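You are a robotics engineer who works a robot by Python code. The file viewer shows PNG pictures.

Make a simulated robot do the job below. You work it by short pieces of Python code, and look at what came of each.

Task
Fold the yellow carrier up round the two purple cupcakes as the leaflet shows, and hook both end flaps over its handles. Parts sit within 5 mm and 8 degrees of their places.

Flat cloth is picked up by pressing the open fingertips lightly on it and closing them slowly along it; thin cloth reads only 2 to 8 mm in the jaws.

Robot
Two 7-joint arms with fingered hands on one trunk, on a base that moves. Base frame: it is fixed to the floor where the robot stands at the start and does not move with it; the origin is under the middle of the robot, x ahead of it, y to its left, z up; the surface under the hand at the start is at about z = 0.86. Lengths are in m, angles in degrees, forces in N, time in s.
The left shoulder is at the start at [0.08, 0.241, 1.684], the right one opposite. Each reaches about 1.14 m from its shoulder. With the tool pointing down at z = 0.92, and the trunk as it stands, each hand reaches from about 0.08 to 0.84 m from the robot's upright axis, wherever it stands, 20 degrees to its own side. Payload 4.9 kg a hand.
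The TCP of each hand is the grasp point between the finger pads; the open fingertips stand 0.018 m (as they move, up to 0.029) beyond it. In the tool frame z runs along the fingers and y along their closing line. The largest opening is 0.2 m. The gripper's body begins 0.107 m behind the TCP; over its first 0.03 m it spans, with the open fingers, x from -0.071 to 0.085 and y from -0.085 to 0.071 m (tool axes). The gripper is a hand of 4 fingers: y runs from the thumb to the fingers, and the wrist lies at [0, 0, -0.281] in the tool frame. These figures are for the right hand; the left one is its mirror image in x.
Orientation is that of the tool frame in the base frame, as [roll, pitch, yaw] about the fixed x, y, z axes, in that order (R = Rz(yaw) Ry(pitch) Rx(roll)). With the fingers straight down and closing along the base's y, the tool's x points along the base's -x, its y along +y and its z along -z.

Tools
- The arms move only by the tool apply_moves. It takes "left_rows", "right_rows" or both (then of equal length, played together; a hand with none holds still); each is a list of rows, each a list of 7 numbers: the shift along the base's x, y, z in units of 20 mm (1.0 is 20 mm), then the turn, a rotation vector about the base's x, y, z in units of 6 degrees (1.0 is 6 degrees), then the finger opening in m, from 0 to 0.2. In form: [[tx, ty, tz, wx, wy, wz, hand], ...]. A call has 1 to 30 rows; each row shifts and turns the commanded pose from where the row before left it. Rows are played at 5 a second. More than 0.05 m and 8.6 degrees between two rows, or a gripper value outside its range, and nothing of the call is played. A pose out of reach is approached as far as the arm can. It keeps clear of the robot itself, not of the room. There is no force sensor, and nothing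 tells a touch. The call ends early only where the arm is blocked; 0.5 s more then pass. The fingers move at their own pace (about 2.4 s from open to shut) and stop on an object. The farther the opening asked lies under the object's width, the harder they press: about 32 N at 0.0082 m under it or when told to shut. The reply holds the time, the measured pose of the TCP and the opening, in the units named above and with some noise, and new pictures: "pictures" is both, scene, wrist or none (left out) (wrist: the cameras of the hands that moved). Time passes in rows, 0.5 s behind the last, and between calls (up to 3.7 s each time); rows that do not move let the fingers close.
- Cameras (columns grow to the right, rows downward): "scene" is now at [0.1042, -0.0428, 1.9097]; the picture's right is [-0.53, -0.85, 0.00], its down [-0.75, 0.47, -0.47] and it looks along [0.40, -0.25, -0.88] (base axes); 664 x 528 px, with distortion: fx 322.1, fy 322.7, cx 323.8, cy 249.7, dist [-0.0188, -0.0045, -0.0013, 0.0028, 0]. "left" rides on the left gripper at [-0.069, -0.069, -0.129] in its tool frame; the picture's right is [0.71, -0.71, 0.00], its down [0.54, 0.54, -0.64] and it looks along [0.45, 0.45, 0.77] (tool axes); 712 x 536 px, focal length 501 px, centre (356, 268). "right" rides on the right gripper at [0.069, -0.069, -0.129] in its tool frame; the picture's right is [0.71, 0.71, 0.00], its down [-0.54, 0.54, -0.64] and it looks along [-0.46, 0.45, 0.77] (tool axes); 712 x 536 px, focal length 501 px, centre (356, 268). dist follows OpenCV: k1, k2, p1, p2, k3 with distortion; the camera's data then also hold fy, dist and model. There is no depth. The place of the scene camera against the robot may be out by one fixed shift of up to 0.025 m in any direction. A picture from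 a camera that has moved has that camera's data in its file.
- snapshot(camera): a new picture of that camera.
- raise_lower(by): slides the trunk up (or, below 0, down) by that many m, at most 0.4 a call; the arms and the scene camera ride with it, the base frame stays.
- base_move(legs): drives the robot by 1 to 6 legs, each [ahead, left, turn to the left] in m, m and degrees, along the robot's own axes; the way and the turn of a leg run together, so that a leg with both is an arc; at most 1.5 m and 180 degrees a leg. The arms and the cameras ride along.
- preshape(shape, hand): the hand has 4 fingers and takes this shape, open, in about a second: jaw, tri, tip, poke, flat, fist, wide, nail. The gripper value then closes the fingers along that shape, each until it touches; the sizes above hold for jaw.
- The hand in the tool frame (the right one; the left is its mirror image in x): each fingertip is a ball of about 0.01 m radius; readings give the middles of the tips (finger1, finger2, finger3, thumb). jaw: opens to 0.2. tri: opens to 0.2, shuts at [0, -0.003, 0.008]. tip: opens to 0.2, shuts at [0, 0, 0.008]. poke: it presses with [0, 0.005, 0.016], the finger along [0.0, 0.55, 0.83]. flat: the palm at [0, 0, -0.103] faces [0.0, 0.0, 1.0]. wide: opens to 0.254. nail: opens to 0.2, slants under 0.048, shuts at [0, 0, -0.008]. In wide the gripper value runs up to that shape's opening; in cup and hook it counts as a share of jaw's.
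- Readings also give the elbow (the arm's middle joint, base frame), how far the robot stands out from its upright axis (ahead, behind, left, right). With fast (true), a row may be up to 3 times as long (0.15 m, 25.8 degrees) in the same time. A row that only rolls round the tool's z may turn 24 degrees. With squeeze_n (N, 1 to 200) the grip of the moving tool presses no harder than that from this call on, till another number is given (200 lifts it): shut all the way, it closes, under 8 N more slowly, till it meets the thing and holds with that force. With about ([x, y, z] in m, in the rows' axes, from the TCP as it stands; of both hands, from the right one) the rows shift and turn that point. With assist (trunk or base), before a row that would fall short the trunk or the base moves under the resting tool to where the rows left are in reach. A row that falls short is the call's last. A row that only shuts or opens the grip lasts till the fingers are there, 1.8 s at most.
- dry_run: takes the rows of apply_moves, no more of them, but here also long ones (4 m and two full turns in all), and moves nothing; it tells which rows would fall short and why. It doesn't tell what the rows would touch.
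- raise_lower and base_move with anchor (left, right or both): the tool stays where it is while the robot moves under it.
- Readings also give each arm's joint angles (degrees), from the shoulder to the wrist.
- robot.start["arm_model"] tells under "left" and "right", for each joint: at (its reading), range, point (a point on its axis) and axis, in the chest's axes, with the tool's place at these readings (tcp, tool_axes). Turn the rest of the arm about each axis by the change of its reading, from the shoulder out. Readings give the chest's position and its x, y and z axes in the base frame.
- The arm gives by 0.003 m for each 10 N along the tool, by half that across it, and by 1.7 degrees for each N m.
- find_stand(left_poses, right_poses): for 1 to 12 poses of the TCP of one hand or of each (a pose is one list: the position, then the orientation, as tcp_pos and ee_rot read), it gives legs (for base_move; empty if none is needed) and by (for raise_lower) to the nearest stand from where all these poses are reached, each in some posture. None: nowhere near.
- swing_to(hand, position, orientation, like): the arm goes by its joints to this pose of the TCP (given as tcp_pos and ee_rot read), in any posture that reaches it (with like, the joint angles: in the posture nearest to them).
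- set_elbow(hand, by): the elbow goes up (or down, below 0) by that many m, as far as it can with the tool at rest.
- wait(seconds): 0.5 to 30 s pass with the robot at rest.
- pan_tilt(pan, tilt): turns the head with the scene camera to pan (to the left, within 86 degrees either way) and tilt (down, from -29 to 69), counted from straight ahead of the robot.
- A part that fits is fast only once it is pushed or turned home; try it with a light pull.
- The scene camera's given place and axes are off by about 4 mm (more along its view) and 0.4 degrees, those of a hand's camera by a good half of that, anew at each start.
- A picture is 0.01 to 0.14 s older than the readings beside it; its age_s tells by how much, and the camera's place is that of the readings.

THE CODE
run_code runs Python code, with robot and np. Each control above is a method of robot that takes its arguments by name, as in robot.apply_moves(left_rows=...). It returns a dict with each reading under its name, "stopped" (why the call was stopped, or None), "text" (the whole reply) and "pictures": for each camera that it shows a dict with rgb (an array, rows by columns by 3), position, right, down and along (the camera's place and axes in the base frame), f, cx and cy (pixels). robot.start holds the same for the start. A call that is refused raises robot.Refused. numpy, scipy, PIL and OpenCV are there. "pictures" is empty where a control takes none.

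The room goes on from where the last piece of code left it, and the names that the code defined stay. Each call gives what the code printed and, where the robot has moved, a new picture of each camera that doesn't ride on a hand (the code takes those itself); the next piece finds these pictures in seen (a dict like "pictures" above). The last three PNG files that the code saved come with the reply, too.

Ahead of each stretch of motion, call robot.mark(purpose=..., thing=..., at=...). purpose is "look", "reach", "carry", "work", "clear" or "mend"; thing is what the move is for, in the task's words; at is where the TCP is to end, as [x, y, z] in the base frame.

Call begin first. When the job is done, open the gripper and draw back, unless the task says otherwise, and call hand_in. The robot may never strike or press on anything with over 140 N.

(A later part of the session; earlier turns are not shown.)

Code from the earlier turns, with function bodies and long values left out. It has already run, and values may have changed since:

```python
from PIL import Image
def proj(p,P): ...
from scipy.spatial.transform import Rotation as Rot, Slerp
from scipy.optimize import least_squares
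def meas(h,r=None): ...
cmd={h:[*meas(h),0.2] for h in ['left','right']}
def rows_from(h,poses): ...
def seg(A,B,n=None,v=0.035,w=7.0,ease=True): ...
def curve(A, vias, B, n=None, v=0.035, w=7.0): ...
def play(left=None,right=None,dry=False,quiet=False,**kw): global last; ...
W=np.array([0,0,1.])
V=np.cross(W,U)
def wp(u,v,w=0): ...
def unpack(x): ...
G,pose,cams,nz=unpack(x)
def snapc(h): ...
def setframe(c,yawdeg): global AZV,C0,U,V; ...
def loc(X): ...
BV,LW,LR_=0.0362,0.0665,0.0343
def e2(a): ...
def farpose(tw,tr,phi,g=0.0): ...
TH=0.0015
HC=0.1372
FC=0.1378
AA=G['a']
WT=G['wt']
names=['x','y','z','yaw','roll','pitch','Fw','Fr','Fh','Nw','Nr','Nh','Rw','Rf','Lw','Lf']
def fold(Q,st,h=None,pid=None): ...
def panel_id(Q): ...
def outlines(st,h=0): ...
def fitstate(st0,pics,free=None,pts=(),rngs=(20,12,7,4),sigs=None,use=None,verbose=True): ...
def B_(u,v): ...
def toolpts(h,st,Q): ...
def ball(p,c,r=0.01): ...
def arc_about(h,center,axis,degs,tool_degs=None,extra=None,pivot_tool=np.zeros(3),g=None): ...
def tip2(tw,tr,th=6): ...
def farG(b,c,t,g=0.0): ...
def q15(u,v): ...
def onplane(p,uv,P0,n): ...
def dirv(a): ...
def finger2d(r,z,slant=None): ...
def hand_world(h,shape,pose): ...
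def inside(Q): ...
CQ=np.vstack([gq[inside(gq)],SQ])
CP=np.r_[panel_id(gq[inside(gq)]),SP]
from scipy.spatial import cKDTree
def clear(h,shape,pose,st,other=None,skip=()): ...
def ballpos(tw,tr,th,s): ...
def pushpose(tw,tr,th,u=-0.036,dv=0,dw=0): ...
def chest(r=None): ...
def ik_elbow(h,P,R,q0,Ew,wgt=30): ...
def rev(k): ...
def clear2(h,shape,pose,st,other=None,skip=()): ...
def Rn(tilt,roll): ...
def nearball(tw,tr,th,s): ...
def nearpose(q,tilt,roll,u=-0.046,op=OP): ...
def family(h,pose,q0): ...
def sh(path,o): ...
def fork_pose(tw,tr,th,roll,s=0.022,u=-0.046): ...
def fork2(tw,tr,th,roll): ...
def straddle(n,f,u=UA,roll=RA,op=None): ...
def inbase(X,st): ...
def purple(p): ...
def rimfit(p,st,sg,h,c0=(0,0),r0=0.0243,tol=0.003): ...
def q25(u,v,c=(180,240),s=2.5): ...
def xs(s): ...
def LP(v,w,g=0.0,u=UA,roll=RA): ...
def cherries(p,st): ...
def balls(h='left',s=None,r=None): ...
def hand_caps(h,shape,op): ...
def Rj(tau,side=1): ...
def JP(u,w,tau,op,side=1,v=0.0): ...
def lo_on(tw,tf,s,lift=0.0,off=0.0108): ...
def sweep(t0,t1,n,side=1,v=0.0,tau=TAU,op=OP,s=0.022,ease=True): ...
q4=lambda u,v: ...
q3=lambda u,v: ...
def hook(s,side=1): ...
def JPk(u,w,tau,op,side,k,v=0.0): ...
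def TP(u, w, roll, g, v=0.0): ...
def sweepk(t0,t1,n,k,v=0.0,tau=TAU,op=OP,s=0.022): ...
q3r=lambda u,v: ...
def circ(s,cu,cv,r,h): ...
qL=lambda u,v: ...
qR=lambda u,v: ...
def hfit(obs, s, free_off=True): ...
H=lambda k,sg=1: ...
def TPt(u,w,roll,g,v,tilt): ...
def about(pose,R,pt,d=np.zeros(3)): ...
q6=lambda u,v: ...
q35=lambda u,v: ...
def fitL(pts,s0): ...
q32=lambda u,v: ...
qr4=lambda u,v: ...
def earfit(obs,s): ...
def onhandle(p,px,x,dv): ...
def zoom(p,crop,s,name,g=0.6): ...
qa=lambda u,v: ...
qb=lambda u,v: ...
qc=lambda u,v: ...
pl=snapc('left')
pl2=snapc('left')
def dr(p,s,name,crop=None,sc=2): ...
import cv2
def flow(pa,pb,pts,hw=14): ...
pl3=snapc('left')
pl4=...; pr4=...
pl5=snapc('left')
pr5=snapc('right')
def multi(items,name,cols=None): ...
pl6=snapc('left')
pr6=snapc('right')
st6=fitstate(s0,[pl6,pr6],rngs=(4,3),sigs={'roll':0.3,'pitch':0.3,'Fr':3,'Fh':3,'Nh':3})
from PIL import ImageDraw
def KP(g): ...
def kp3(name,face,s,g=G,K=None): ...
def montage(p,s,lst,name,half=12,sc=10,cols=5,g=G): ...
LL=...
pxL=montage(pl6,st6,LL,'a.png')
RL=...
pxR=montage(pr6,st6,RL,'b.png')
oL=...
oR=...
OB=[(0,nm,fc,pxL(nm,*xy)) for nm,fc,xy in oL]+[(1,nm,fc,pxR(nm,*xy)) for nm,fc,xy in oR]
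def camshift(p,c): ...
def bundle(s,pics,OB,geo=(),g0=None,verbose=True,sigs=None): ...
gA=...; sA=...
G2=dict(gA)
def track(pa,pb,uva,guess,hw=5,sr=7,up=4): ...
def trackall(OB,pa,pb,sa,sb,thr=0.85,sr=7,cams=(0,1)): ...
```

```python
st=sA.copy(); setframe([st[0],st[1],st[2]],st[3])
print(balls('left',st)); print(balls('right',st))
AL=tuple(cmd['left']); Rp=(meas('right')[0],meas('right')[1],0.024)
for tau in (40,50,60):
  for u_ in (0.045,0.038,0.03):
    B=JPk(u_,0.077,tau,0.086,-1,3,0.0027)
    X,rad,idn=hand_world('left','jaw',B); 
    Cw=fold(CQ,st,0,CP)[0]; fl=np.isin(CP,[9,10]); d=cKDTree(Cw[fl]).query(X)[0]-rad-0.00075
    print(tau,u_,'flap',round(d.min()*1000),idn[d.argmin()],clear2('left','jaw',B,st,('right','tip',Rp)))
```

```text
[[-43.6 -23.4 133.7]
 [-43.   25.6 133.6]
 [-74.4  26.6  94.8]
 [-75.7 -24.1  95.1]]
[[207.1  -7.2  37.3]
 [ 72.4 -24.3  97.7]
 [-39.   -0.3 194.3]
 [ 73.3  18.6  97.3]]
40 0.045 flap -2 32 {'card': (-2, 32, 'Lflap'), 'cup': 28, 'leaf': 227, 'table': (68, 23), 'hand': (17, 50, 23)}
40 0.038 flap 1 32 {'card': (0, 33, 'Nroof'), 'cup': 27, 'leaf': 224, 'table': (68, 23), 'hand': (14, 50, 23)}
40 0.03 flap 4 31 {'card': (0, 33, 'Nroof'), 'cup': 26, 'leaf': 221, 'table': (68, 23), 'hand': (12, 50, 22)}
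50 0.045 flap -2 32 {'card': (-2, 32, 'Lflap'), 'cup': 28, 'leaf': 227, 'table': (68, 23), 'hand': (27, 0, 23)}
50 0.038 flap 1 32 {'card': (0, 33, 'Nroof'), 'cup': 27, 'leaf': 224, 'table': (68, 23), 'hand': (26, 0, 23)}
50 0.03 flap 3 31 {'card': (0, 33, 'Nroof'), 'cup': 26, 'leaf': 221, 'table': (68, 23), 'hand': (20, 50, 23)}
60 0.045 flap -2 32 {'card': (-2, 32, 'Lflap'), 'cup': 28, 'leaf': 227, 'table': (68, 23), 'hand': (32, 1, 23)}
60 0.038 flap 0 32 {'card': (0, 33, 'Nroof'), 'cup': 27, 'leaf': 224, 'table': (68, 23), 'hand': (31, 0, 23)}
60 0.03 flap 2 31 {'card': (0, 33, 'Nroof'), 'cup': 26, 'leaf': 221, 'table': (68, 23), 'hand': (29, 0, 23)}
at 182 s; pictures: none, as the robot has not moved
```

```python
A=tuple(cmd['right']); Lp=(meas('left')[0],meas('left')[1],0.052)
B=TP(0.020,0.081,28,0.056,0.004); z=B[1][:,2]
path=curve(A,[wp(0.062,0.003,0.112)-z*0.008,wp(0.026,0.004,0.112)-z*0.008],B,9)
path=[(p,R_,min(0.056,0.024+0.012*(i+1))) for i,(p,R_,g) in enumerate(path)]
for p in path: print((loc(p[0]+p[1][:,2]*0.008)*1000).round(0),clear2('right','tip',p,st,('left','jaw',Lp)))
r=robot.dry_run(right_rows=rows_from('right',path)); print(r['text'])
```

```text
[ 69.  -1. 101.] {'card': (10, 13, 'Rflap'), 'cup': 53, 'leaf': 148, 'table': (31, 3), 'hand': (30, 23, 11)}
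[ 63.   1. 105.] {'card': (9, 13, 'Rflap'), 'cup': 55, 'leaf': 151, 'table': (36, 3), 'hand': (29, 23, 11)}
[ 55.   2. 107.] {'card': (9, 13, 'Rflap'), 'cup': 56, 'leaf': 154, 'table': (39, 3), 'hand': (27, 23, 11)}
[ 46.   3. 107.] {'card': (7, 13, 'Rflap'), 'cup': 53, 'leaf': 157, 'table': (41, 3), 'hand': (25, 23, 10)}
[ 37.   3. 104.] {'card': (7, 13, 'Rflap'), 'cup': 49, 'leaf': 159, 'table': (40, 3), 'hand': (23, 23, 10)}
[30.  4. 99.] {'card': (10, 13, 'Rflap'), 'cup': 45, 'leaf': 160, 'table': (37, 3), 'hand': (23, 23, 10)}
[24.  4. 93.] {'card': (14, 13, 'Rflap'), 'cup': 40, 'leaf': 159, 'table': (32, 3), 'hand': (22, 21, 11)}
[21.  4. 86.] {'card': (9, 13, 'Nroof'), 'cup': 35, 'leaf': 157, 'table': (26, 3), 'hand': (20, 21, 11)}
[20.  4. 81.] {'card': (4, 13, 'Nroof'), 'cup': 30, 'leaf': 155, 'table': (22, 3), 'hand': (19, 21, 11)}
every row is in reach
right fingertips at the last pose, as now bent (base frame): [[0.552, -0.556, 0.891], [0.498, -0.426, 0.941], [0.492, -0.305, 1.028], [0.541, -0.416, 0.941]]
at 182 s; pictures: scene
```

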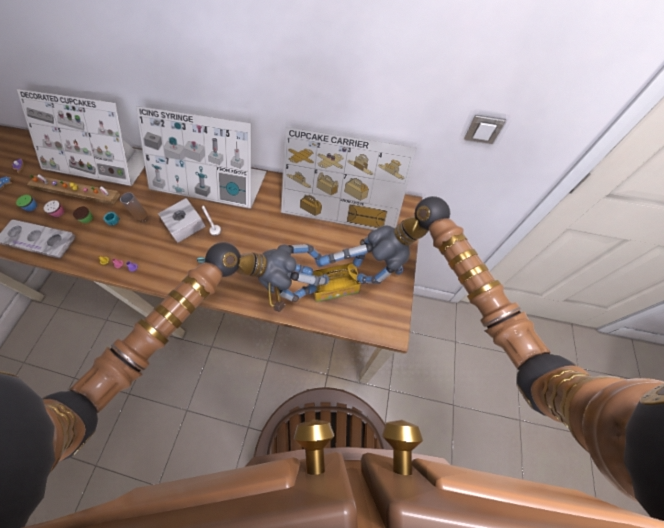

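```python
path[-1]=(path[-1][0]+W*0.001,path[-1][1],0.056)
robot.mark(purpose='reach',thing='side walls of the yellow carrier',at=[float(x) for x in path[-1][0]])
r=play(right=path)
pl7=snapc('left'); pr7=snapc('right')
print(balls('right',st))
o=trackall(OB,(pl6,pr6),(pl7,None),sA,sA,cams=(0,),thr=0.8); print([b[1] for b in o])
sB7,psB7,_=bundle(sA,[pl7],o,g0=G2,sigs={'Fw':2,'Fh':3,'Nh':3})
dr(pl7,sA,'a.png',(150,0,620,300),3); dr(pr7,sA,'b.png',None,2)
```

```text
right tcp [ 0.5195 -0.4242  0.9487] err mm [-2.1  2.3 -0.4] rot err [ 0.  -0.1 -0.1] grip 0.0555 q [60.7, 24.3, -90.9, 94.9, 50.8, -84.7, -161.4]
[[ 156.2    1.8   32.5]
 [  16.9  -34.6   81.7]
 [-102.1    2.3  168.8]
 [  17.3   40.5   81.5]]
['w0LN', 'w1LN', 'r0LN', 'f3LN', 'f3LF', 'f1LN', 'b1LN', 's1LF', 'e2LN', 'e2LF', 'e1LF', 'o1RN', 'b0LN']
{'x': (0.5128, 0.0018), 'y': (-0.4044, 0.0018), 'z': (0.8602, 0.0009), 'yaw': (-76.5, 0.4), 'roll': (-0.0, 0.2), 'pitch': (0.1, 0.2), 'Fw': (87.4, 0.5), 'Fr': (99.7, 0.9), 'Fh': (-93.3, 1.4), 'Nw': (91.6, 0.2), 'Nr': (95.3, 0.7), 'Nh': (-100.8, 0.7), 'Rw': (89.0, 10.0), 'Rf': (43.2, 10.0), 'Lw': (88.6, 0.2), 'Lf': (43.4, 0.8)}
cams [array([-0. ,  0. , -0.4])] {}
[] rms 0.26244085012857976
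crease F,N [ 5.2 61.7] [-0.3 61.8] bar F,N [  2.1 107.5] [ -3.3 107.7] roof sag F,N 7.1 7.0
at 184 s; pictures: scene, a.png, b.png
```

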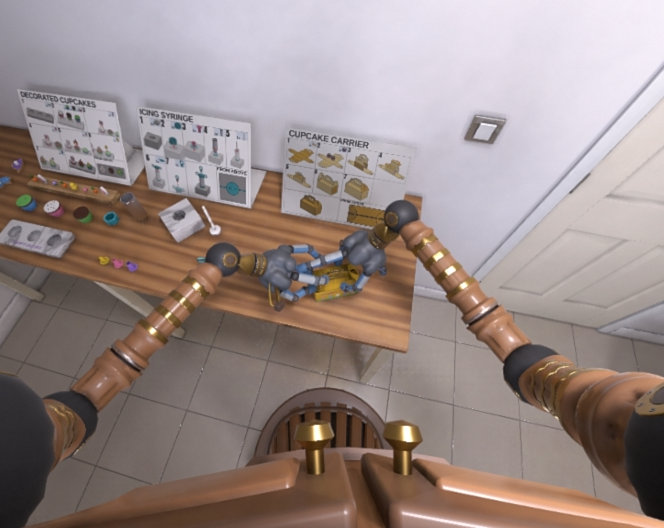

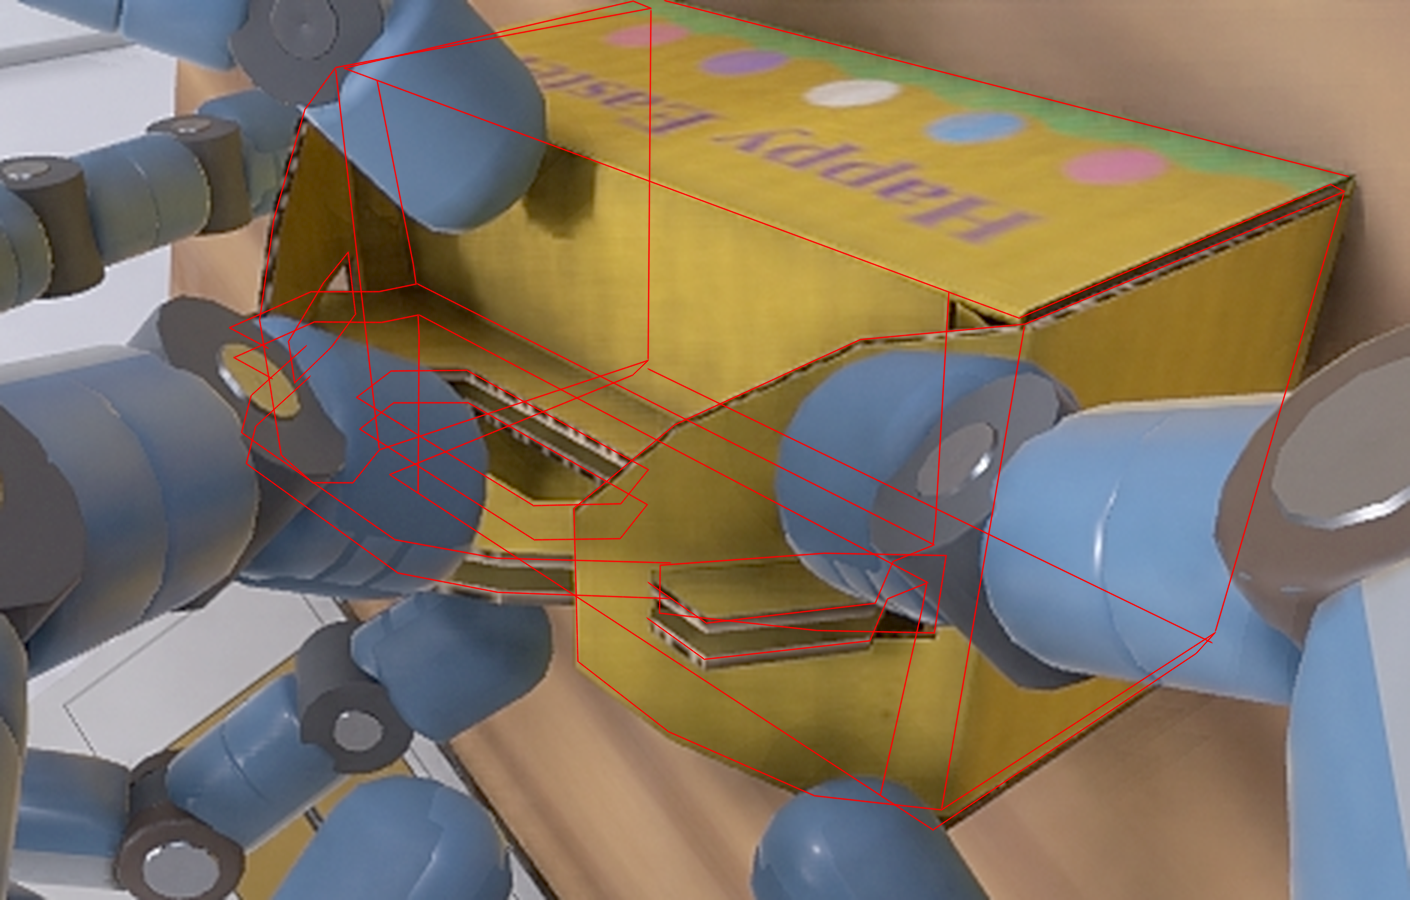

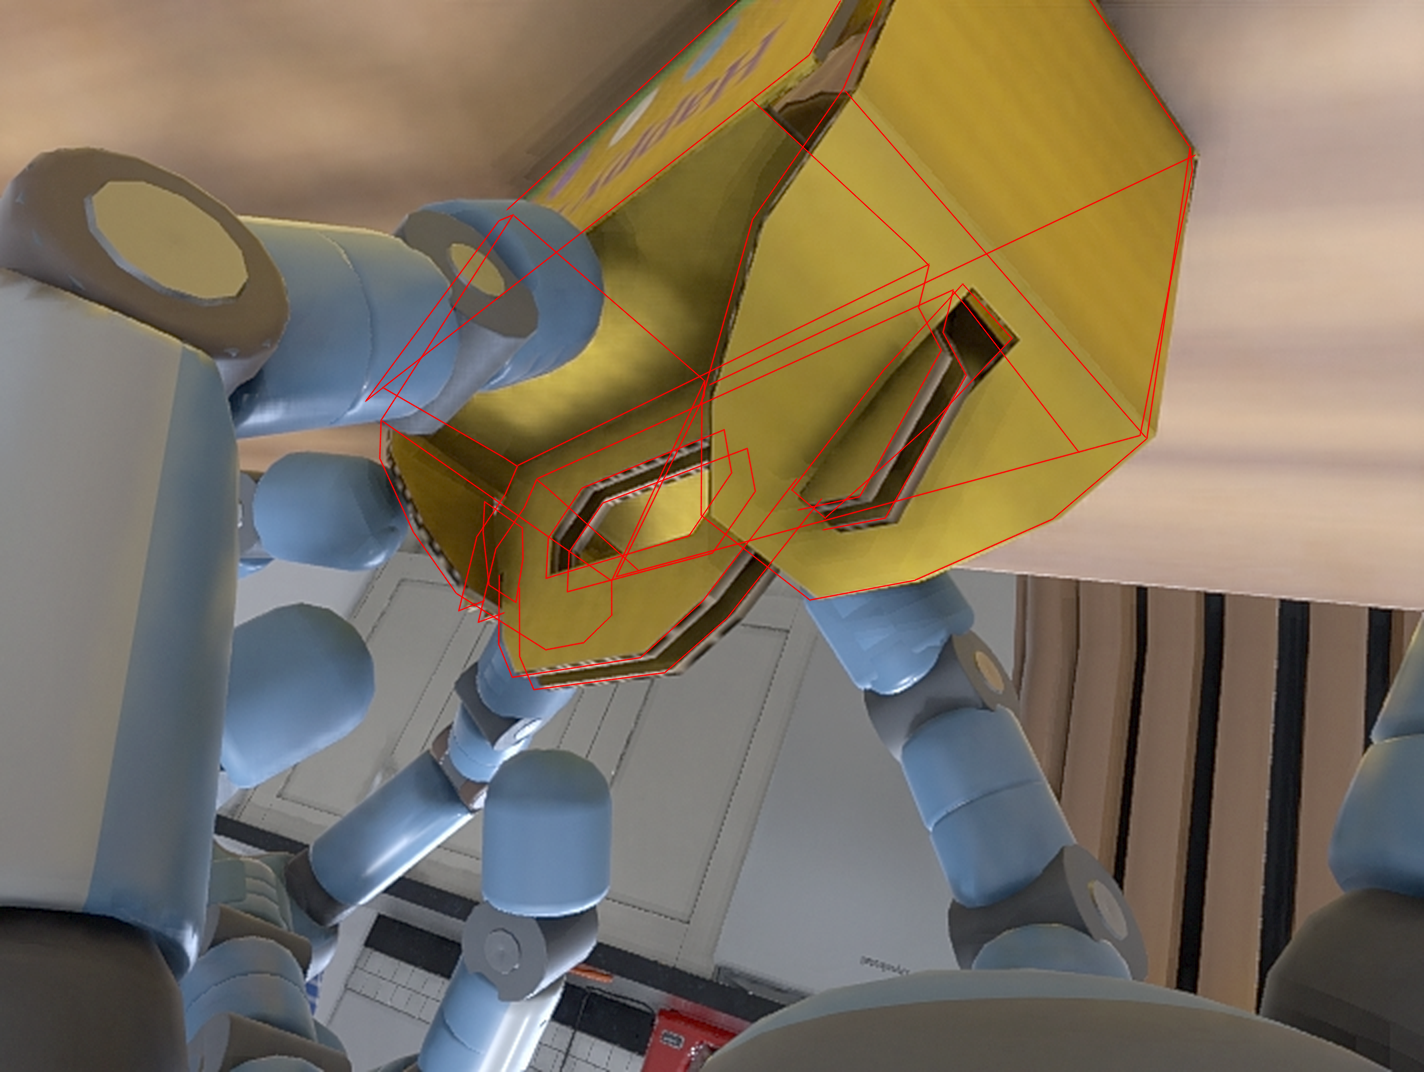

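```python
A=tuple(cmd['right']); B=(A[0]-W*0.008,A[1],A[2]); C=(B[0]-V*0.0035,A[1],A[2])
robot.mark(purpose='work',thing='side walls of the yellow carrier',at=[float(x) for x in C[0]])
r=play(right=seg(A,B,4)); b=balls('right',st); print(b)
ez=(meas('right')[0]-cmd['right'][0])[2]
if 0.0015<ez<0.007 and abs(b[1,1]+34.5)<3.5:
    r=play(right=seg(B,C,4)); print(balls('right',st))
pl8=snapc('left'); pr8=snapc('right')
o=trackall(OB,(pl7,pr6),(pl8,None),sA,sA,cams=(0,),thr=0.8,sr=9); print([b[1] for b in o])
sB8,psB8,_=bundle(sA,[pl8],o,g0=G2,sigs={'Fw':2,'Fh':3,'Nh':3})
dr(pl8,sA,'a.png',(150,0,620,300),3); dr(pr8,sA,'b.png',(150,0,650,380),3); zoom(pl8,(330,160,490,250),8,'c.png')
```

```text
right tcp [ 0.5198 -0.4253  0.9443] err mm [-1.8  1.2  3.2] rot err [ 0.1  0.4 -0.2] grip 0.0571 q [60.1, 24.4, -90.5, 93.8, 51.2, -84.3, -161.7]
[[ 157.1    1.1   27.6]
 [  15.4  -33.7   79.9]
 [-100.6    3.3  164.8]
 [  18.5   40.5   76.8]]
right tcp [ 0.5174 -0.4252  0.9458] err mm [-0.8  2.1  4.7] rot err [ 0.2  0.4 -0.2] grip 0.0559 q [61.0, 24.2, -91.1, 94.4, 51.1, -84.6, -161.6]
[[ 156.4   -1.3   28.9]
 [  17.1  -36.1   80.7]
 [-101.2    1.   166.5]
 [  17.8   38.2   78.3]]
['w0LN', 'w1LN', 'w1RN', 'r0RN', 'f3LF', 'f1LN', 'e2LN', 'e2LF', 'o1RN', 'b0LN']
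{'x': (0.5121, 0.0018), 'y': (-0.4073, 0.0018), 'z': (0.8594, 0.001), 'yaw': (-77.0, 0.3), 'roll': (0.2, 0.2), 'pitch': (0.1, 0.2), 'Fw': (87.4, 1.3), 'Fr': (97.7, 1.5), 'Fh': (-91.7, 2.4), 'Nw': (91.8, 0.3), 'Nr': (92.6, 0.8), 'Nh': (-98.5, 0.7), 'Rw': (89.0, 10.0), 'Rf': (43.2, 10.0), 'Lw': (88.3, 0.4), 'Lf': (42.1, 1.3)}
cams [array([0. , 0.1, 1.6])] {}
[('r0RN', [-1.5, 0.2])] rms 0.5072908992731943
crease F,N [ 5.1 62.9] [ 0.1 63.3] bar F,N [  2.4 108.8] [ -3.2 109.2] roof sag F,N 5.1 4.4
at 186 s; pictures: scene, a.png, b.png, c.png
```

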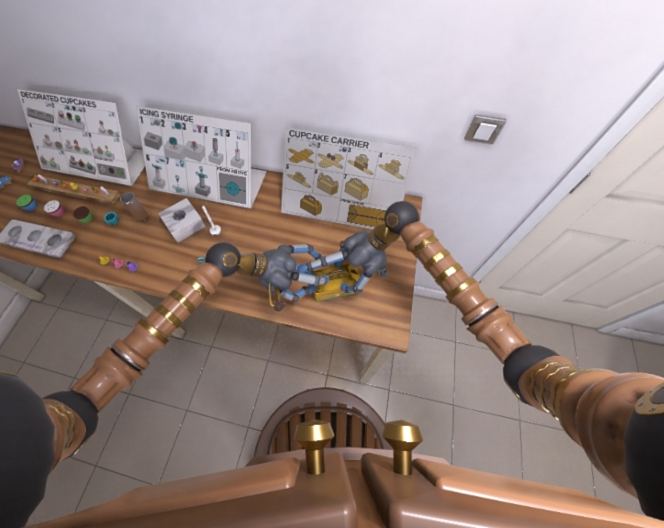

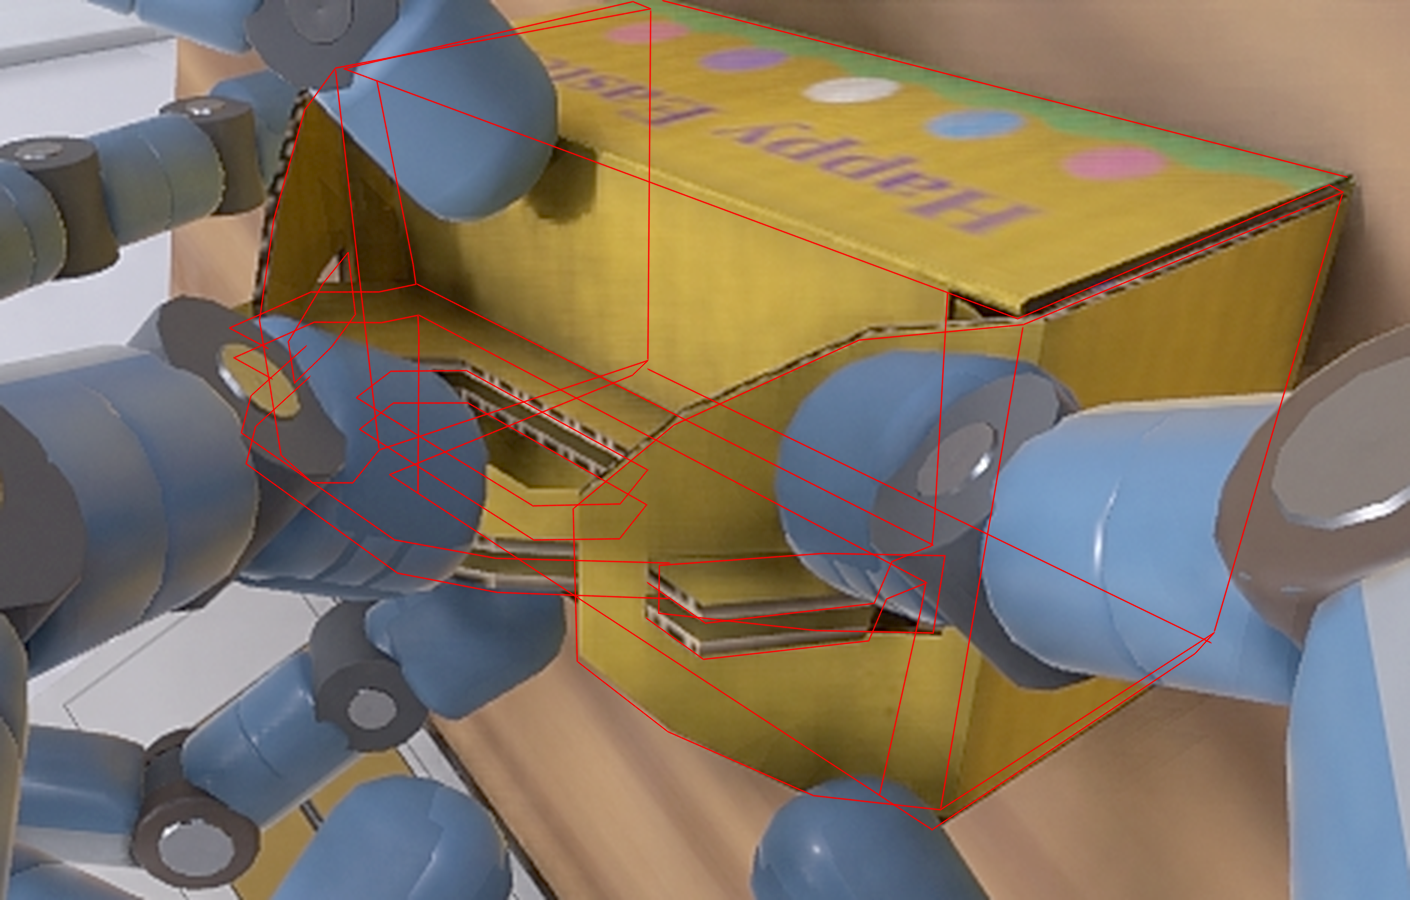

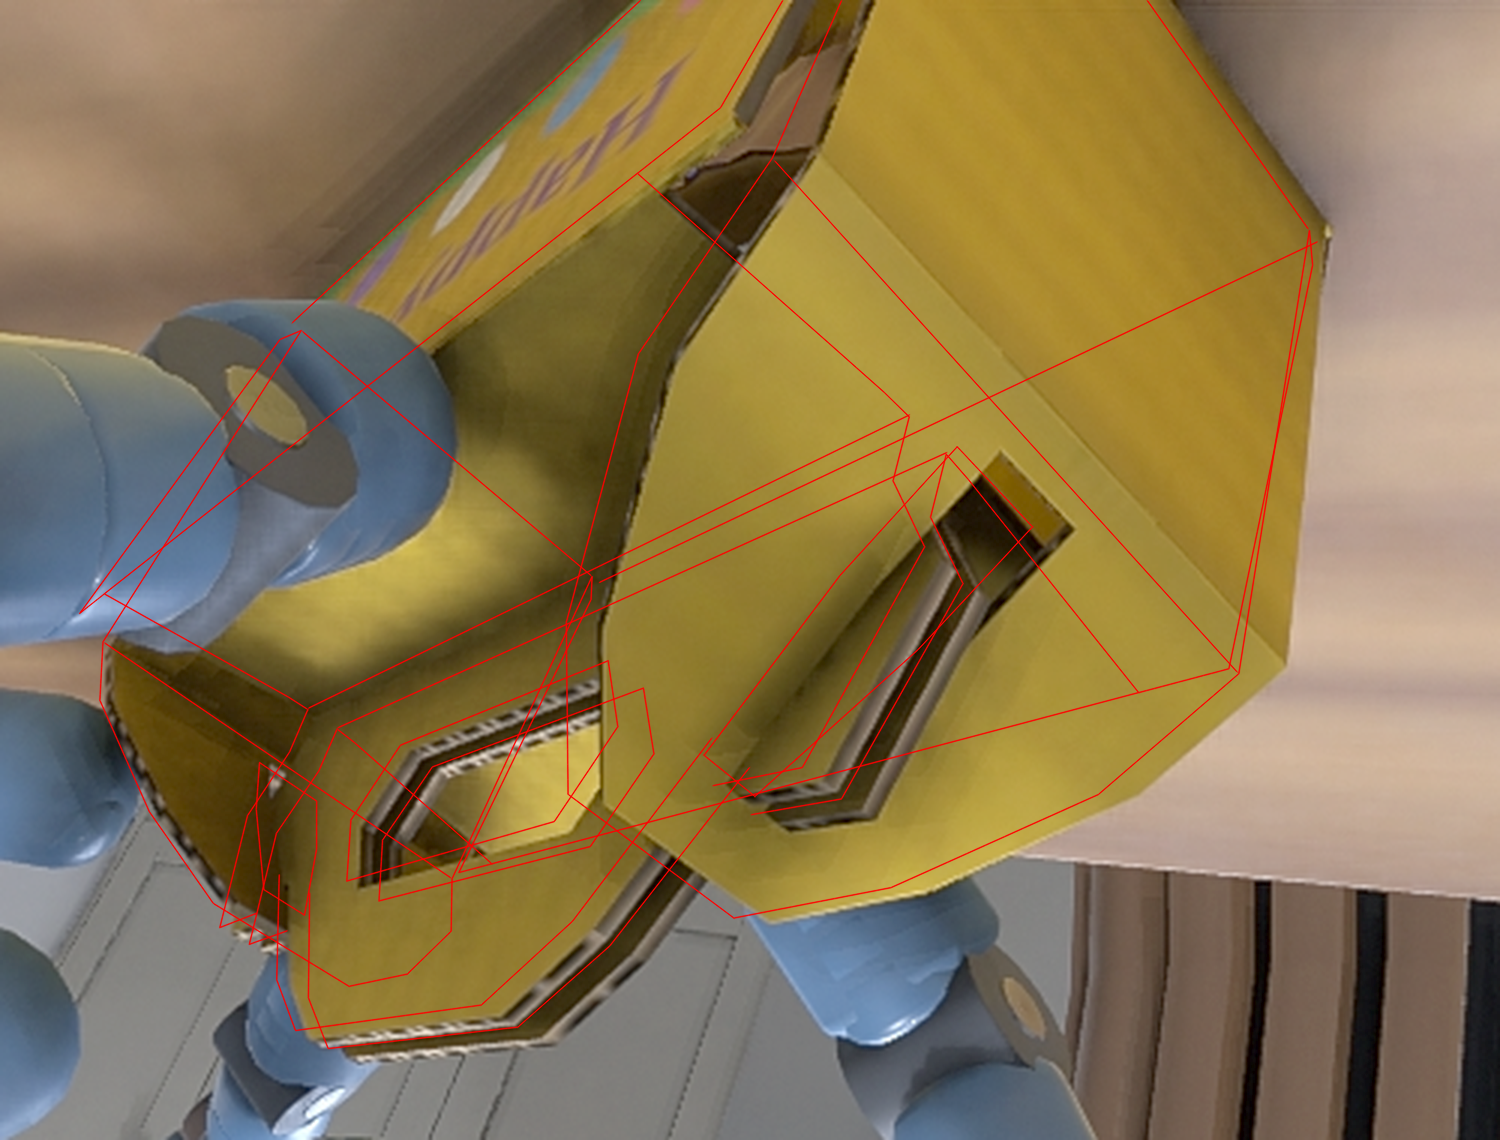

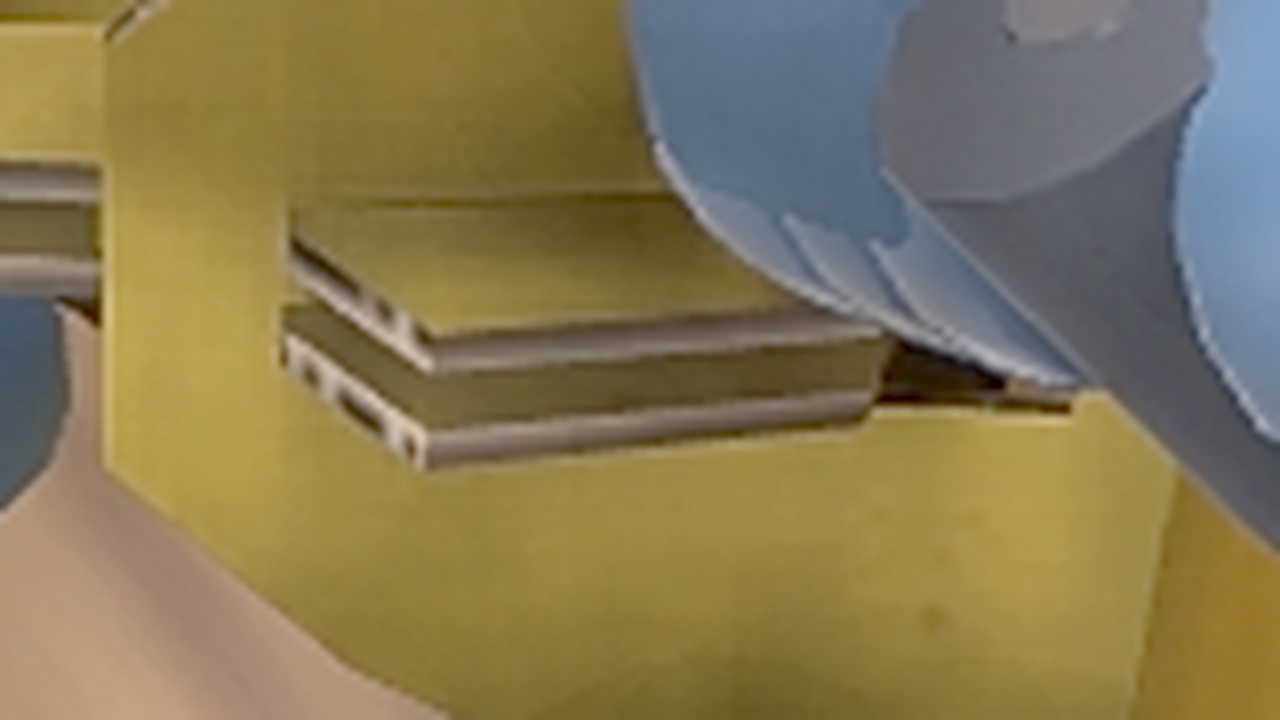

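```python
multi([(pl7,(355,178,405,228),14),(pl8,(355,178,405,228),14),(pr7,(392,225,452,275),14),(pr8,(387,235,447,285),14)],'c.png',2)
s8=sA.copy(); s8[:4]=[0.5105,-0.4055,0.860,-77.6]; s8[12]=88; s8[14]=88; s8[7]-=2; s8[10]-=2; s8[8]+=2; s8[11]+=2
LL=[('w0LN',-1),('w1LN',-1),('r0LN',-1),('f3LN',-1),('f3LF',-1),('f2LF',-1),('f1LN',-1),('b1LN',-1),('b1LF',-1),('s1LF',-1),('e2LN',-1),('e2LF',1),('e1LF',1),('o1RN',-1),('b0LN',-1)]
pxL=montage(pl8,s8,LL,'a.png',g=G2)
RL=[('b0RN',-1),('b1RN',-1),('b1RF',-1),('w1RF',-1),('r0RF',-1),('f1RN',-1),('f2RN',-1),('f3RN',-1),('f3RF',-1),('f1RF',-1),('s1RF',-1),('s1RN',-1),('e2RF',-1),('e2RN',1),('e1RF',-1),('e1RN',1),('h2RF',-1),('h2LF',-1),('h2LN',1),('r1LF',-1)]
pxR=montage(pr8,s8,RL,'b.png',g=G2)
```

```text
at 186 s; pictures: c.png, a.png, b.png
```

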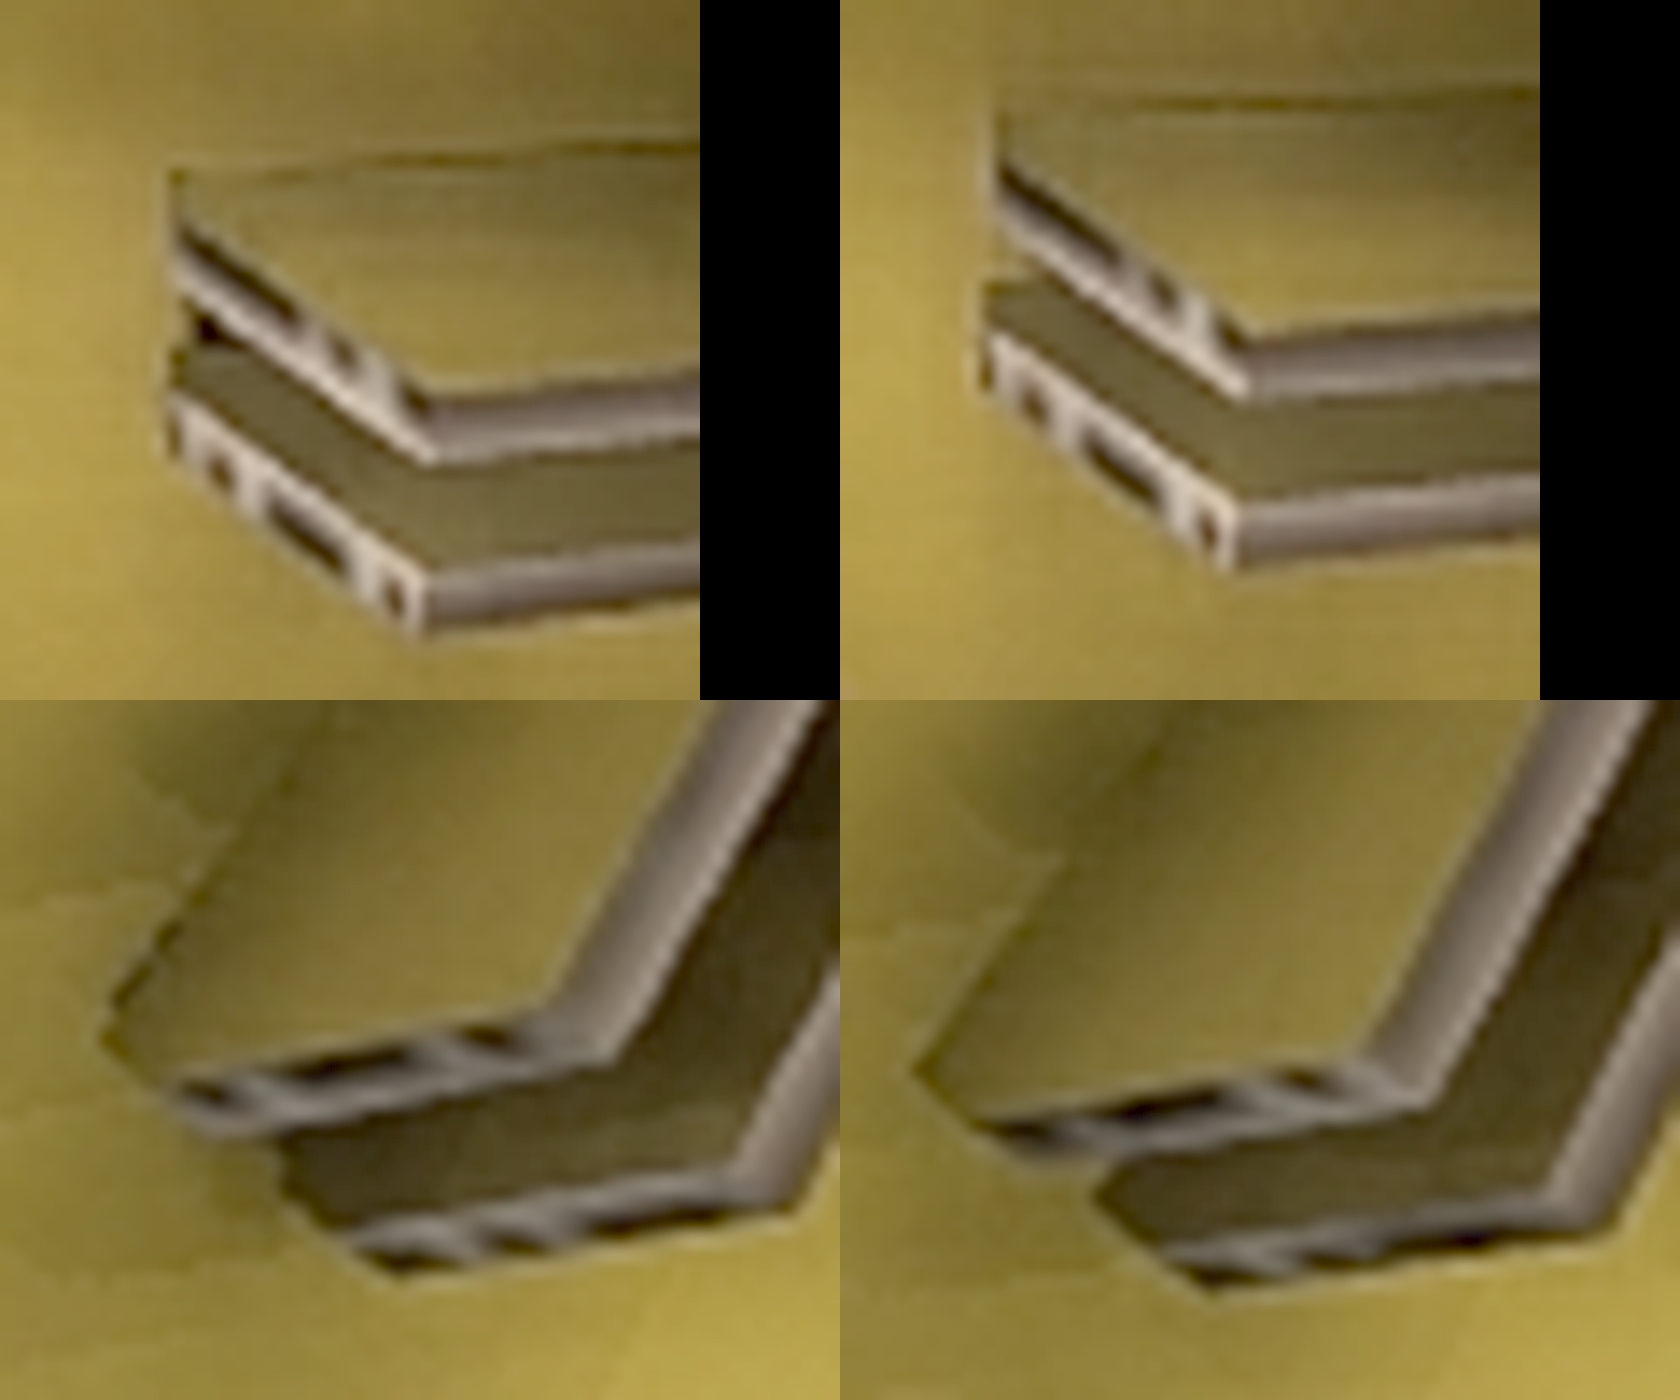

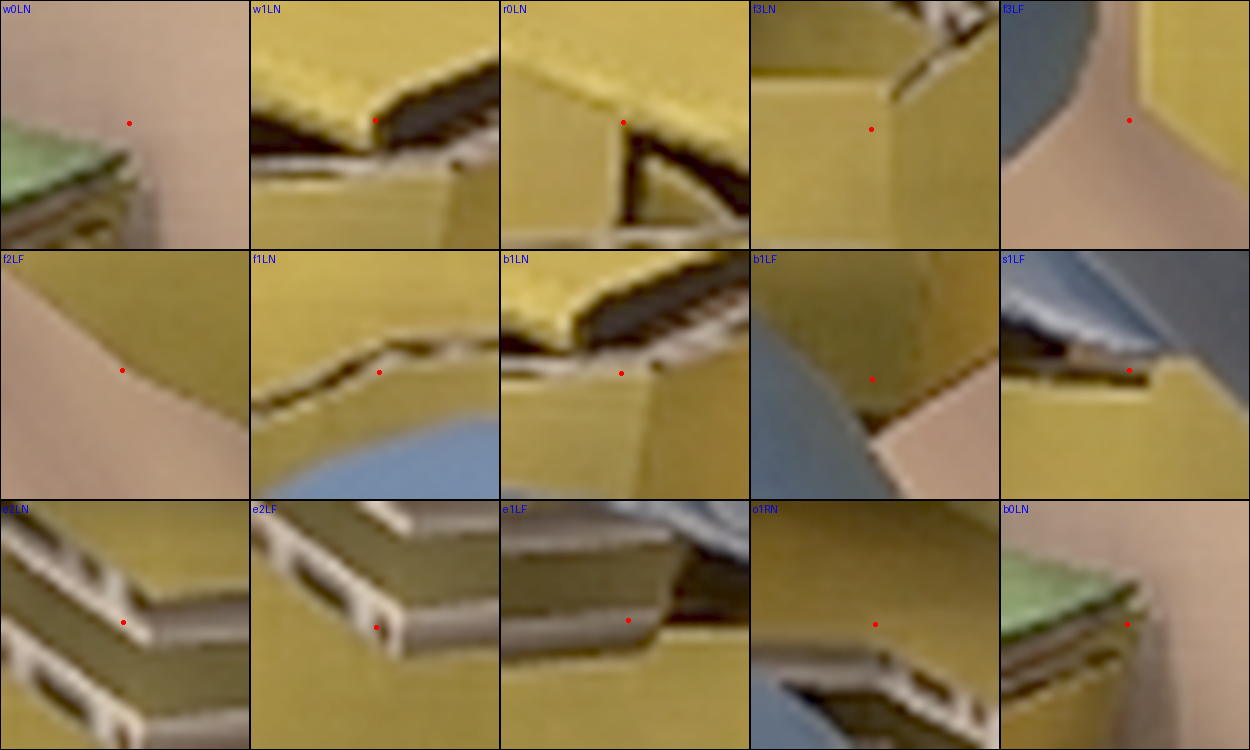

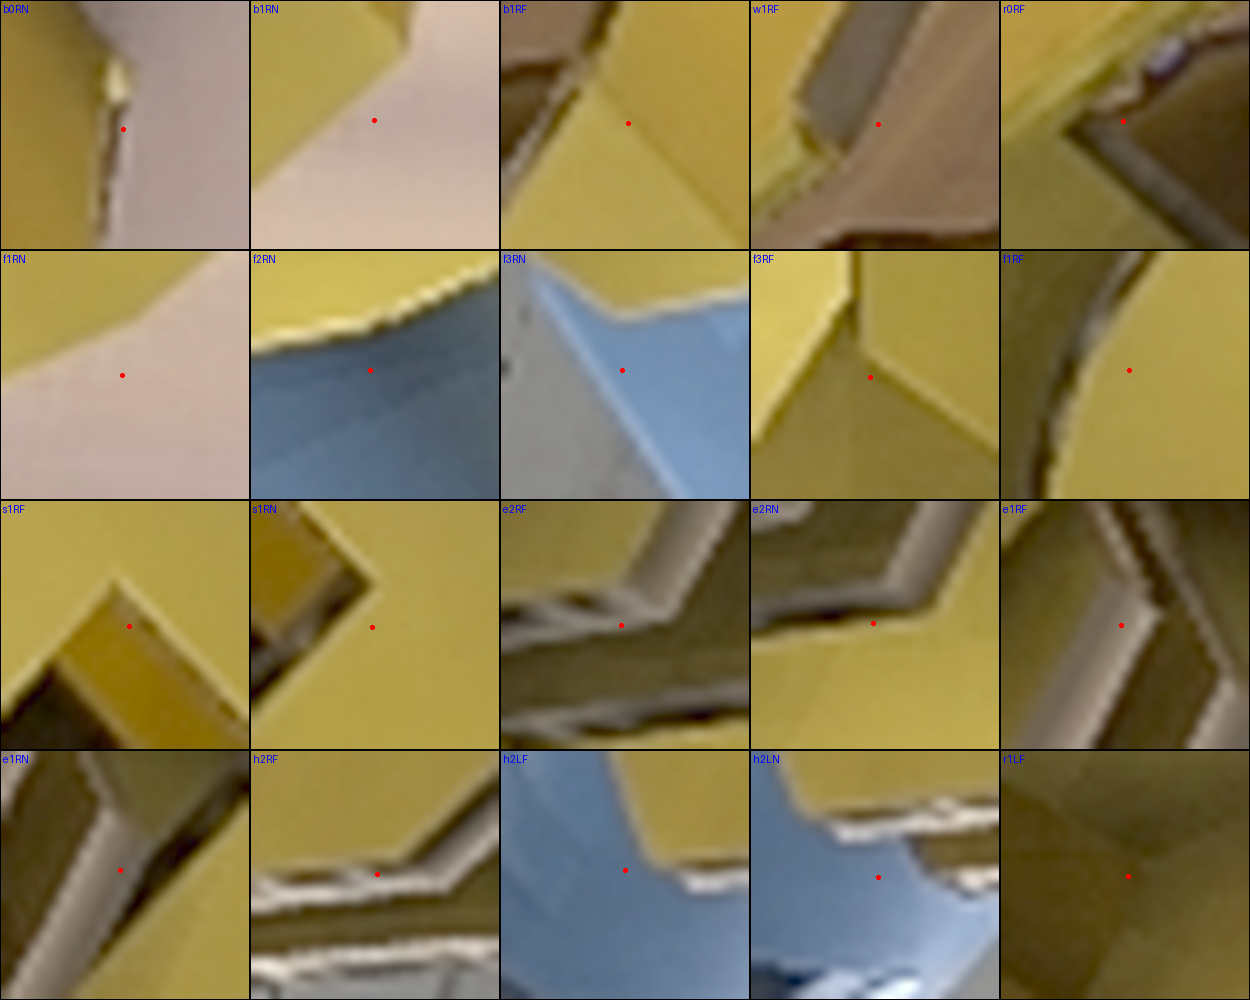

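```python
oL=[('w0LN',-1,(126,151)),('w1LN',-1,(376,120)),('r0LN',-1,(624,128)),('f3LN',-1,(888,106)),('f3LF',-1,(1139,103)),('f1LN',-1,(382,360)),('b1LN',-1,(652,374)),('s1LF',-1,(1150,384)),('e2LN',-1,(148,601)),('e2LF',1,(398,615)),('e1LF',1,(662,608)),('o1RN',-1,(882,648)),('b0LN',-1,(1130,648))]
oR=[('b0RN',-1,(108,62)),('b1RN',-1,(408,52)),('b1RF',-1,(592,82)),('w1RF',-1,(798,108)),('r0RF',-1,(1062,132)),('f1RN',-1,(138,317)),('f3RN',-1,(620,320)),('f3RF',-1,(862,350)),('f1RF',-1,(1088,358)),('s1RF',-1,(116,582)),('s1RN',-1,(375,585)),('e2RF',-1,(618,585)),('e2RN',1,(884,578)),('e1RF',-1,(1108,573)),('e1RN',1,(106,804)),('h2RF',-1,(402,858)),('h2LF',-1,(650,866)),('h2LN',1,(922,868))]
OB8=[(0,nm,fc,pxL(nm,*xy)) for nm,fc,xy in oL]+[(1,nm,fc,pxR(nm,*xy)) for nm,fc,xy in oR]
s8,ps8,_=bundle(s8,[pl8,pr8],OB8,g0=G2)
def hk(s,g=None):
    g=g or G2
    for su,sn in ((1,'R'),(-1,'L')):
        P=lambda q,pid:(inbase(fold(np.array([q]),s,0,np.array([pid]))[0],s)[0]*1000)[[0,2]]
        e=8 if su>0 else 10; h0=P((su*FC,0),e); t=P((su*g['f3u'],0),e)-h0; t/=np.linalg.norm(t); n=np.array([t[1],-t[0]])*su
        out=[]
        for sv,pid in ((1,3),(-1,6)):
            for nm in ('e3','h1'):
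                d=P((su*g[nm+'u'],sv*g[nm+'v']),pid)-h0; out.append((nm+('F' if sv>0 else 'N'),round(d@t,1),round(d@n,1)))
        print(sn,'hinge',h0.round(1),out)
hk(sA); hk(s8); print(balls('right',s8)); print(balls('left',s8))
```

```text
{'x': (0.5109, 0.0013), 'y': (-0.4052, 0.0012), 'z': (0.8603, 0.0008), 'yaw': (-76.7, 0.2), 'roll': (0.6, 0.2), 'pitch': (0.1, 0.1), 'Fw': (87.4, 0.1), 'Fr': (99.1, 0.3), 'Fh': (-91.9, 0.4), 'Nw': (91.9, 0.2), 'Nr': (95.1, 0.4), 'Nh': (-101.4, 0.4), 'Rw': (87.2, 0.1), 'Rf': (46.5, 0.4), 'Lw': (87.3, 0.2), 'Lf': (47.0, 0.7)}
cams [array([ 0.2, -0.6, -0.3]), array([-0.2,  0.6, -0.4])] {}
[('f1LN', [1.5, -0.0]), ('o1RN', [1.1, -0.2]), ('b1RN', [-0.2, 1.1]), ('w1RF', [0.8, 1.0]), ('f1RF', [0.1, -1.1]), ('h2LF', [1.1, 0.0])] rms 0.498817633280063
crease F,N [ 5.2 62. ] [ 0.1 61.7] bar F,N [  1.5 107.9] [ -3.4 107.6] roof sag F,N 6.5 7.0
R hinge [71.3 66.9] [('e3F', np.float64(40.5), np.float64(3.2)), ('h1F', np.float64(59.3), np.float64(-0.6)), ('e3N', np.float64(40.4), np.float64(3.1)), ('h1N', np.float64(59.2), np.float64(-0.7))]
L hinge [-71.7  66.9] [('e3F', np.float64(40.7), np.float64(2.8)), ('h1F', np.float64(59.6), np.float64(-1.0)), ('e3N', np.float64(40.6), np.float64(2.7)), ('h1N', np.float64(59.5), np.float64(-1.1))]
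R hinge [73.5 66.8] [('e3F', np.float64(41.9), np.float64(2.7)), ('h1F', np.float64(60.9), np.float64(-0.6)), ('e3N', np.float64(41.7), np.float64(2.5)), ('h1N', np.float64(60.7), np.float64(-0.8))]
L hinge [-73.3  66.8] [('e3F', np.float64(41.8), np.float64(3.2)), ('h1F', np.float64(60.8), np.float64(0.2)), ('e3N', np.float64(41.6), np.float64(3.0)), ('h1N', np.float64(60.6), np.float64(-0.0))]
[[ 155.9    0.7   28.5]
 [  16.7  -33.7   80.8]
 [-101.5    4.1  166.3]
 [  17.3   40.5   77.7]]
[[-44.3 -20.6 133.6]
 [-43.6  28.4 132.9]
 [-74.9  28.9  94. ]
 [-76.4 -21.8  95.1]]
at 186 s; pictures: none, as the robot has not moved
```

```python
st=s8.copy(); st[4:6]=0; setframe([st[0],st[1],0.8602],st[3]); st[2]=0.8602
res=[]
for tau in (55,60,65,70):
  for ug in (0.058,0.050):
    for roll,up in ((33,0.010),(38,0.010),(42,0.010),(38,0.002)):
      out=[]
      for opL,shR,opR in ((0.134,'tip',0.018),(0.114,'tipc',0.0)):
        Lq=JPk(ug,0.018,tau,opL,-1,3,0.0); Rq=TP(up,0.108,roll,opR,-0.001)
        a=clear2('left','jaw',Lq,st,('right',shR,Rq)); b=clear2('right',shR,Rq,st)
        out.append((a['card'][0],a['card'][2],a['table'],a['hand'],b['table'][0]))
      print(tau,ug,roll,up,out)
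```

```text
55 0.058 33 0.01 [(6, 'Fwall', (9, 23), (0, 50, 23), 37), (-1, 'Fwall', (9, 23), (-4, 50, 23), 37)]
55 0.058 38 0.01 [(6, 'Fwall', (9, 23), (7, 3, 11), 26), (-1, 'Fwall', (9, 23), (3, 50, 23), 29)]
55 0.058 42 0.01 [(6, 'Fwall', (9, 23), (8, 3, 11), 17), (-1, 'Fwall', (9, 23), (9, 50, 23), 23)]
55 0.058 38 0.002 [(6, 'Fwall', (9, 23), (3, 3, 11), 26), (-1, 'Fwall', (9, 23), (-4, 50, 23), 29)]
55 0.05 33 0.01 [(6, 'Fwall', (9, 23), (-5, 50, 23), 37), (-1, 'Fwall', (9, 23), (-11, 50, 23), 37)]
55 0.05 38 0.01 [(6, 'Fwall', (9, 23), (3, 3, 11), 26), (-1, 'Fwall', (9, 23), (-4, 50, 23), 29)]
55 0.05 42 0.01 [(6, 'Fwall', (9, 23), (3, 3, 11), 17), (-1, 'Fwall', (9, 23), (3, 50, 23), 23)]
55 0.05 38 0.002 [(6, 'Fwall', (9, 23), (0, 2, 11), 26), (-1, 'Fwall', (9, 23), (-10, 50, 23), 29)]
60 0.058 33 0.01 [(6, 'Fwall', (9, 23), (9, 50, 23), 37), (-1, 'Fwall', (9, 23), (9, 50, 23), 37)]
60 0.058 38 0.01 [(6, 'Fwall', (9, 23), (11, 3, 11), 26), (-1, 'Fwall', (9, 23), (16, 50, 23), 29)]
60 0.058 42 0.01 [(6, 'Fwall', (9, 23), (11, 3, 11), 17), (-1, 'Fwall', (9, 23), (23, 50, 23), 23)]
60 0.058 38 0.002 [(6, 'Fwall', (9, 23), (5, 3, 11), 26), (-1, 'Fwall', (9, 23), (9, 50, 23), 29)]
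60 0.05 33 0.01 [(6, 'Fwall', (9, 23), (4, 3, 11), 37), (-1, 'Fwall', (9, 23), (1, 50, 23), 37)]
60 0.05 38 0.01 [(6, 'Fwall', (9, 23), (5, 3, 11), 26), (-1, 'Fwall', (9, 23), (9, 50, 23), 29)]
60 0.05 42 0.01 [(6, 'Fwall', (9, 23), (5, 3, 11), 17), (-1, 'Fwall', (9, 23), (16, 50, 23), 23)]
60 0.05 38 0.002 [(6, 'Fwall', (9, 23), (0, 3, 11), 26), (-1, 'Fwall', (9, 23), (2, 50, 23), 29)]
65 0.058 33 0.01 [(6, 'Fwall', (9, 23), (16, 3, 11), 37), (-1, 'Fwall', (9, 23), (22, 50, 23), 37)]
65 0.058 38 0.01 [(6, 'Fwall', (9, 23), (17, 3, 11), 26), (-1, 'Fwall', (9, 23), (27, 3, 12), 29)]
65 0.058 42 0.01 [(6, 'Fwall', (9, 23), (17, 3, 12), 17), (-1, 'Fwall', (9, 23), (27, 3, 12), 23)]
65 0.058 38 0.002 [(6, 'Fwall', (9, 23), (10, 3, 11), 26), (-1, 'Fwall', (9, 23), (21, 3, 12), 29)]
65 0.05 33 0.01 [(6, 'Fwall', (9, 23), (9, 3, 11), 37), (-1, 'Fwall', (9, 23), (14, 50, 23), 37)]
65 0.05 38 0.01 [(6, 'Fwall', (9, 23), (10, 3, 11), 26), (-1, 'Fwall', (9, 23), (21, 3, 12), 29)]
65 0.05 42 0.01 [(6, 'Fwall', (9, 23), (11, 3, 11), 17), (-1, 'Fwall', (9, 23), (22, 3, 12), 23)]
65 0.05 38 0.002 [(6, 'Fwall', (9, 23), (3, 3, 11), 26), (-1, 'Fwall', (9, 23), (15, 50, 23), 29)]
70 0.058 33 0.01 [(6, 'Fwall', (9, 23), (23, 3, 11), 37), (-1, 'Fwall', (7, 21), (31, 3, 12), 37)]
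70 0.058 38 0.01 [(6, 'Fwall', (9, 23), (24, 3, 12), 26), (-1, 'Fwall', (7, 21), (32, 3, 12), 29)]
70 0.058 42 0.01 [(6, 'Fwall', (9, 23), (25, 3, 12), 17), (-1, 'Fwall', (7, 21), (32, 3, 12), 23)]
70 0.058 38 0.002 [(6, 'Fwall', (9, 23), (17, 3, 11), 26), (-1, 'Fwall', (7, 21), (26, 3, 12), 29)]
70 0.05 33 0.01 [(6, 'Fwall', (9, 23), (16, 3, 11), 37), (-1, 'Fwall', (7, 21), (25, 3, 12), 37)]
70 0.05 38 0.01 [(6, 'Fwall', (9, 23), (17, 3, 11), 26), (-1, 'Fwall', (7, 21), (26, 3, 12), 29)]
70 0.05 42 0.01 [(6, 'Fwall', (9, 23), (18, 3, 11), 17), (-1, 'Fwall', (7, 21), (26, 3, 12), 23)]
70 0.05 38 0.002 [(6, 'Fwall', (9, 23), (10, 3, 11), 26), (-1, 'Fwall', (7, 21), (20, 3, 12), 29)]
at 186 s; pictures: none, as the robot has not moved
```

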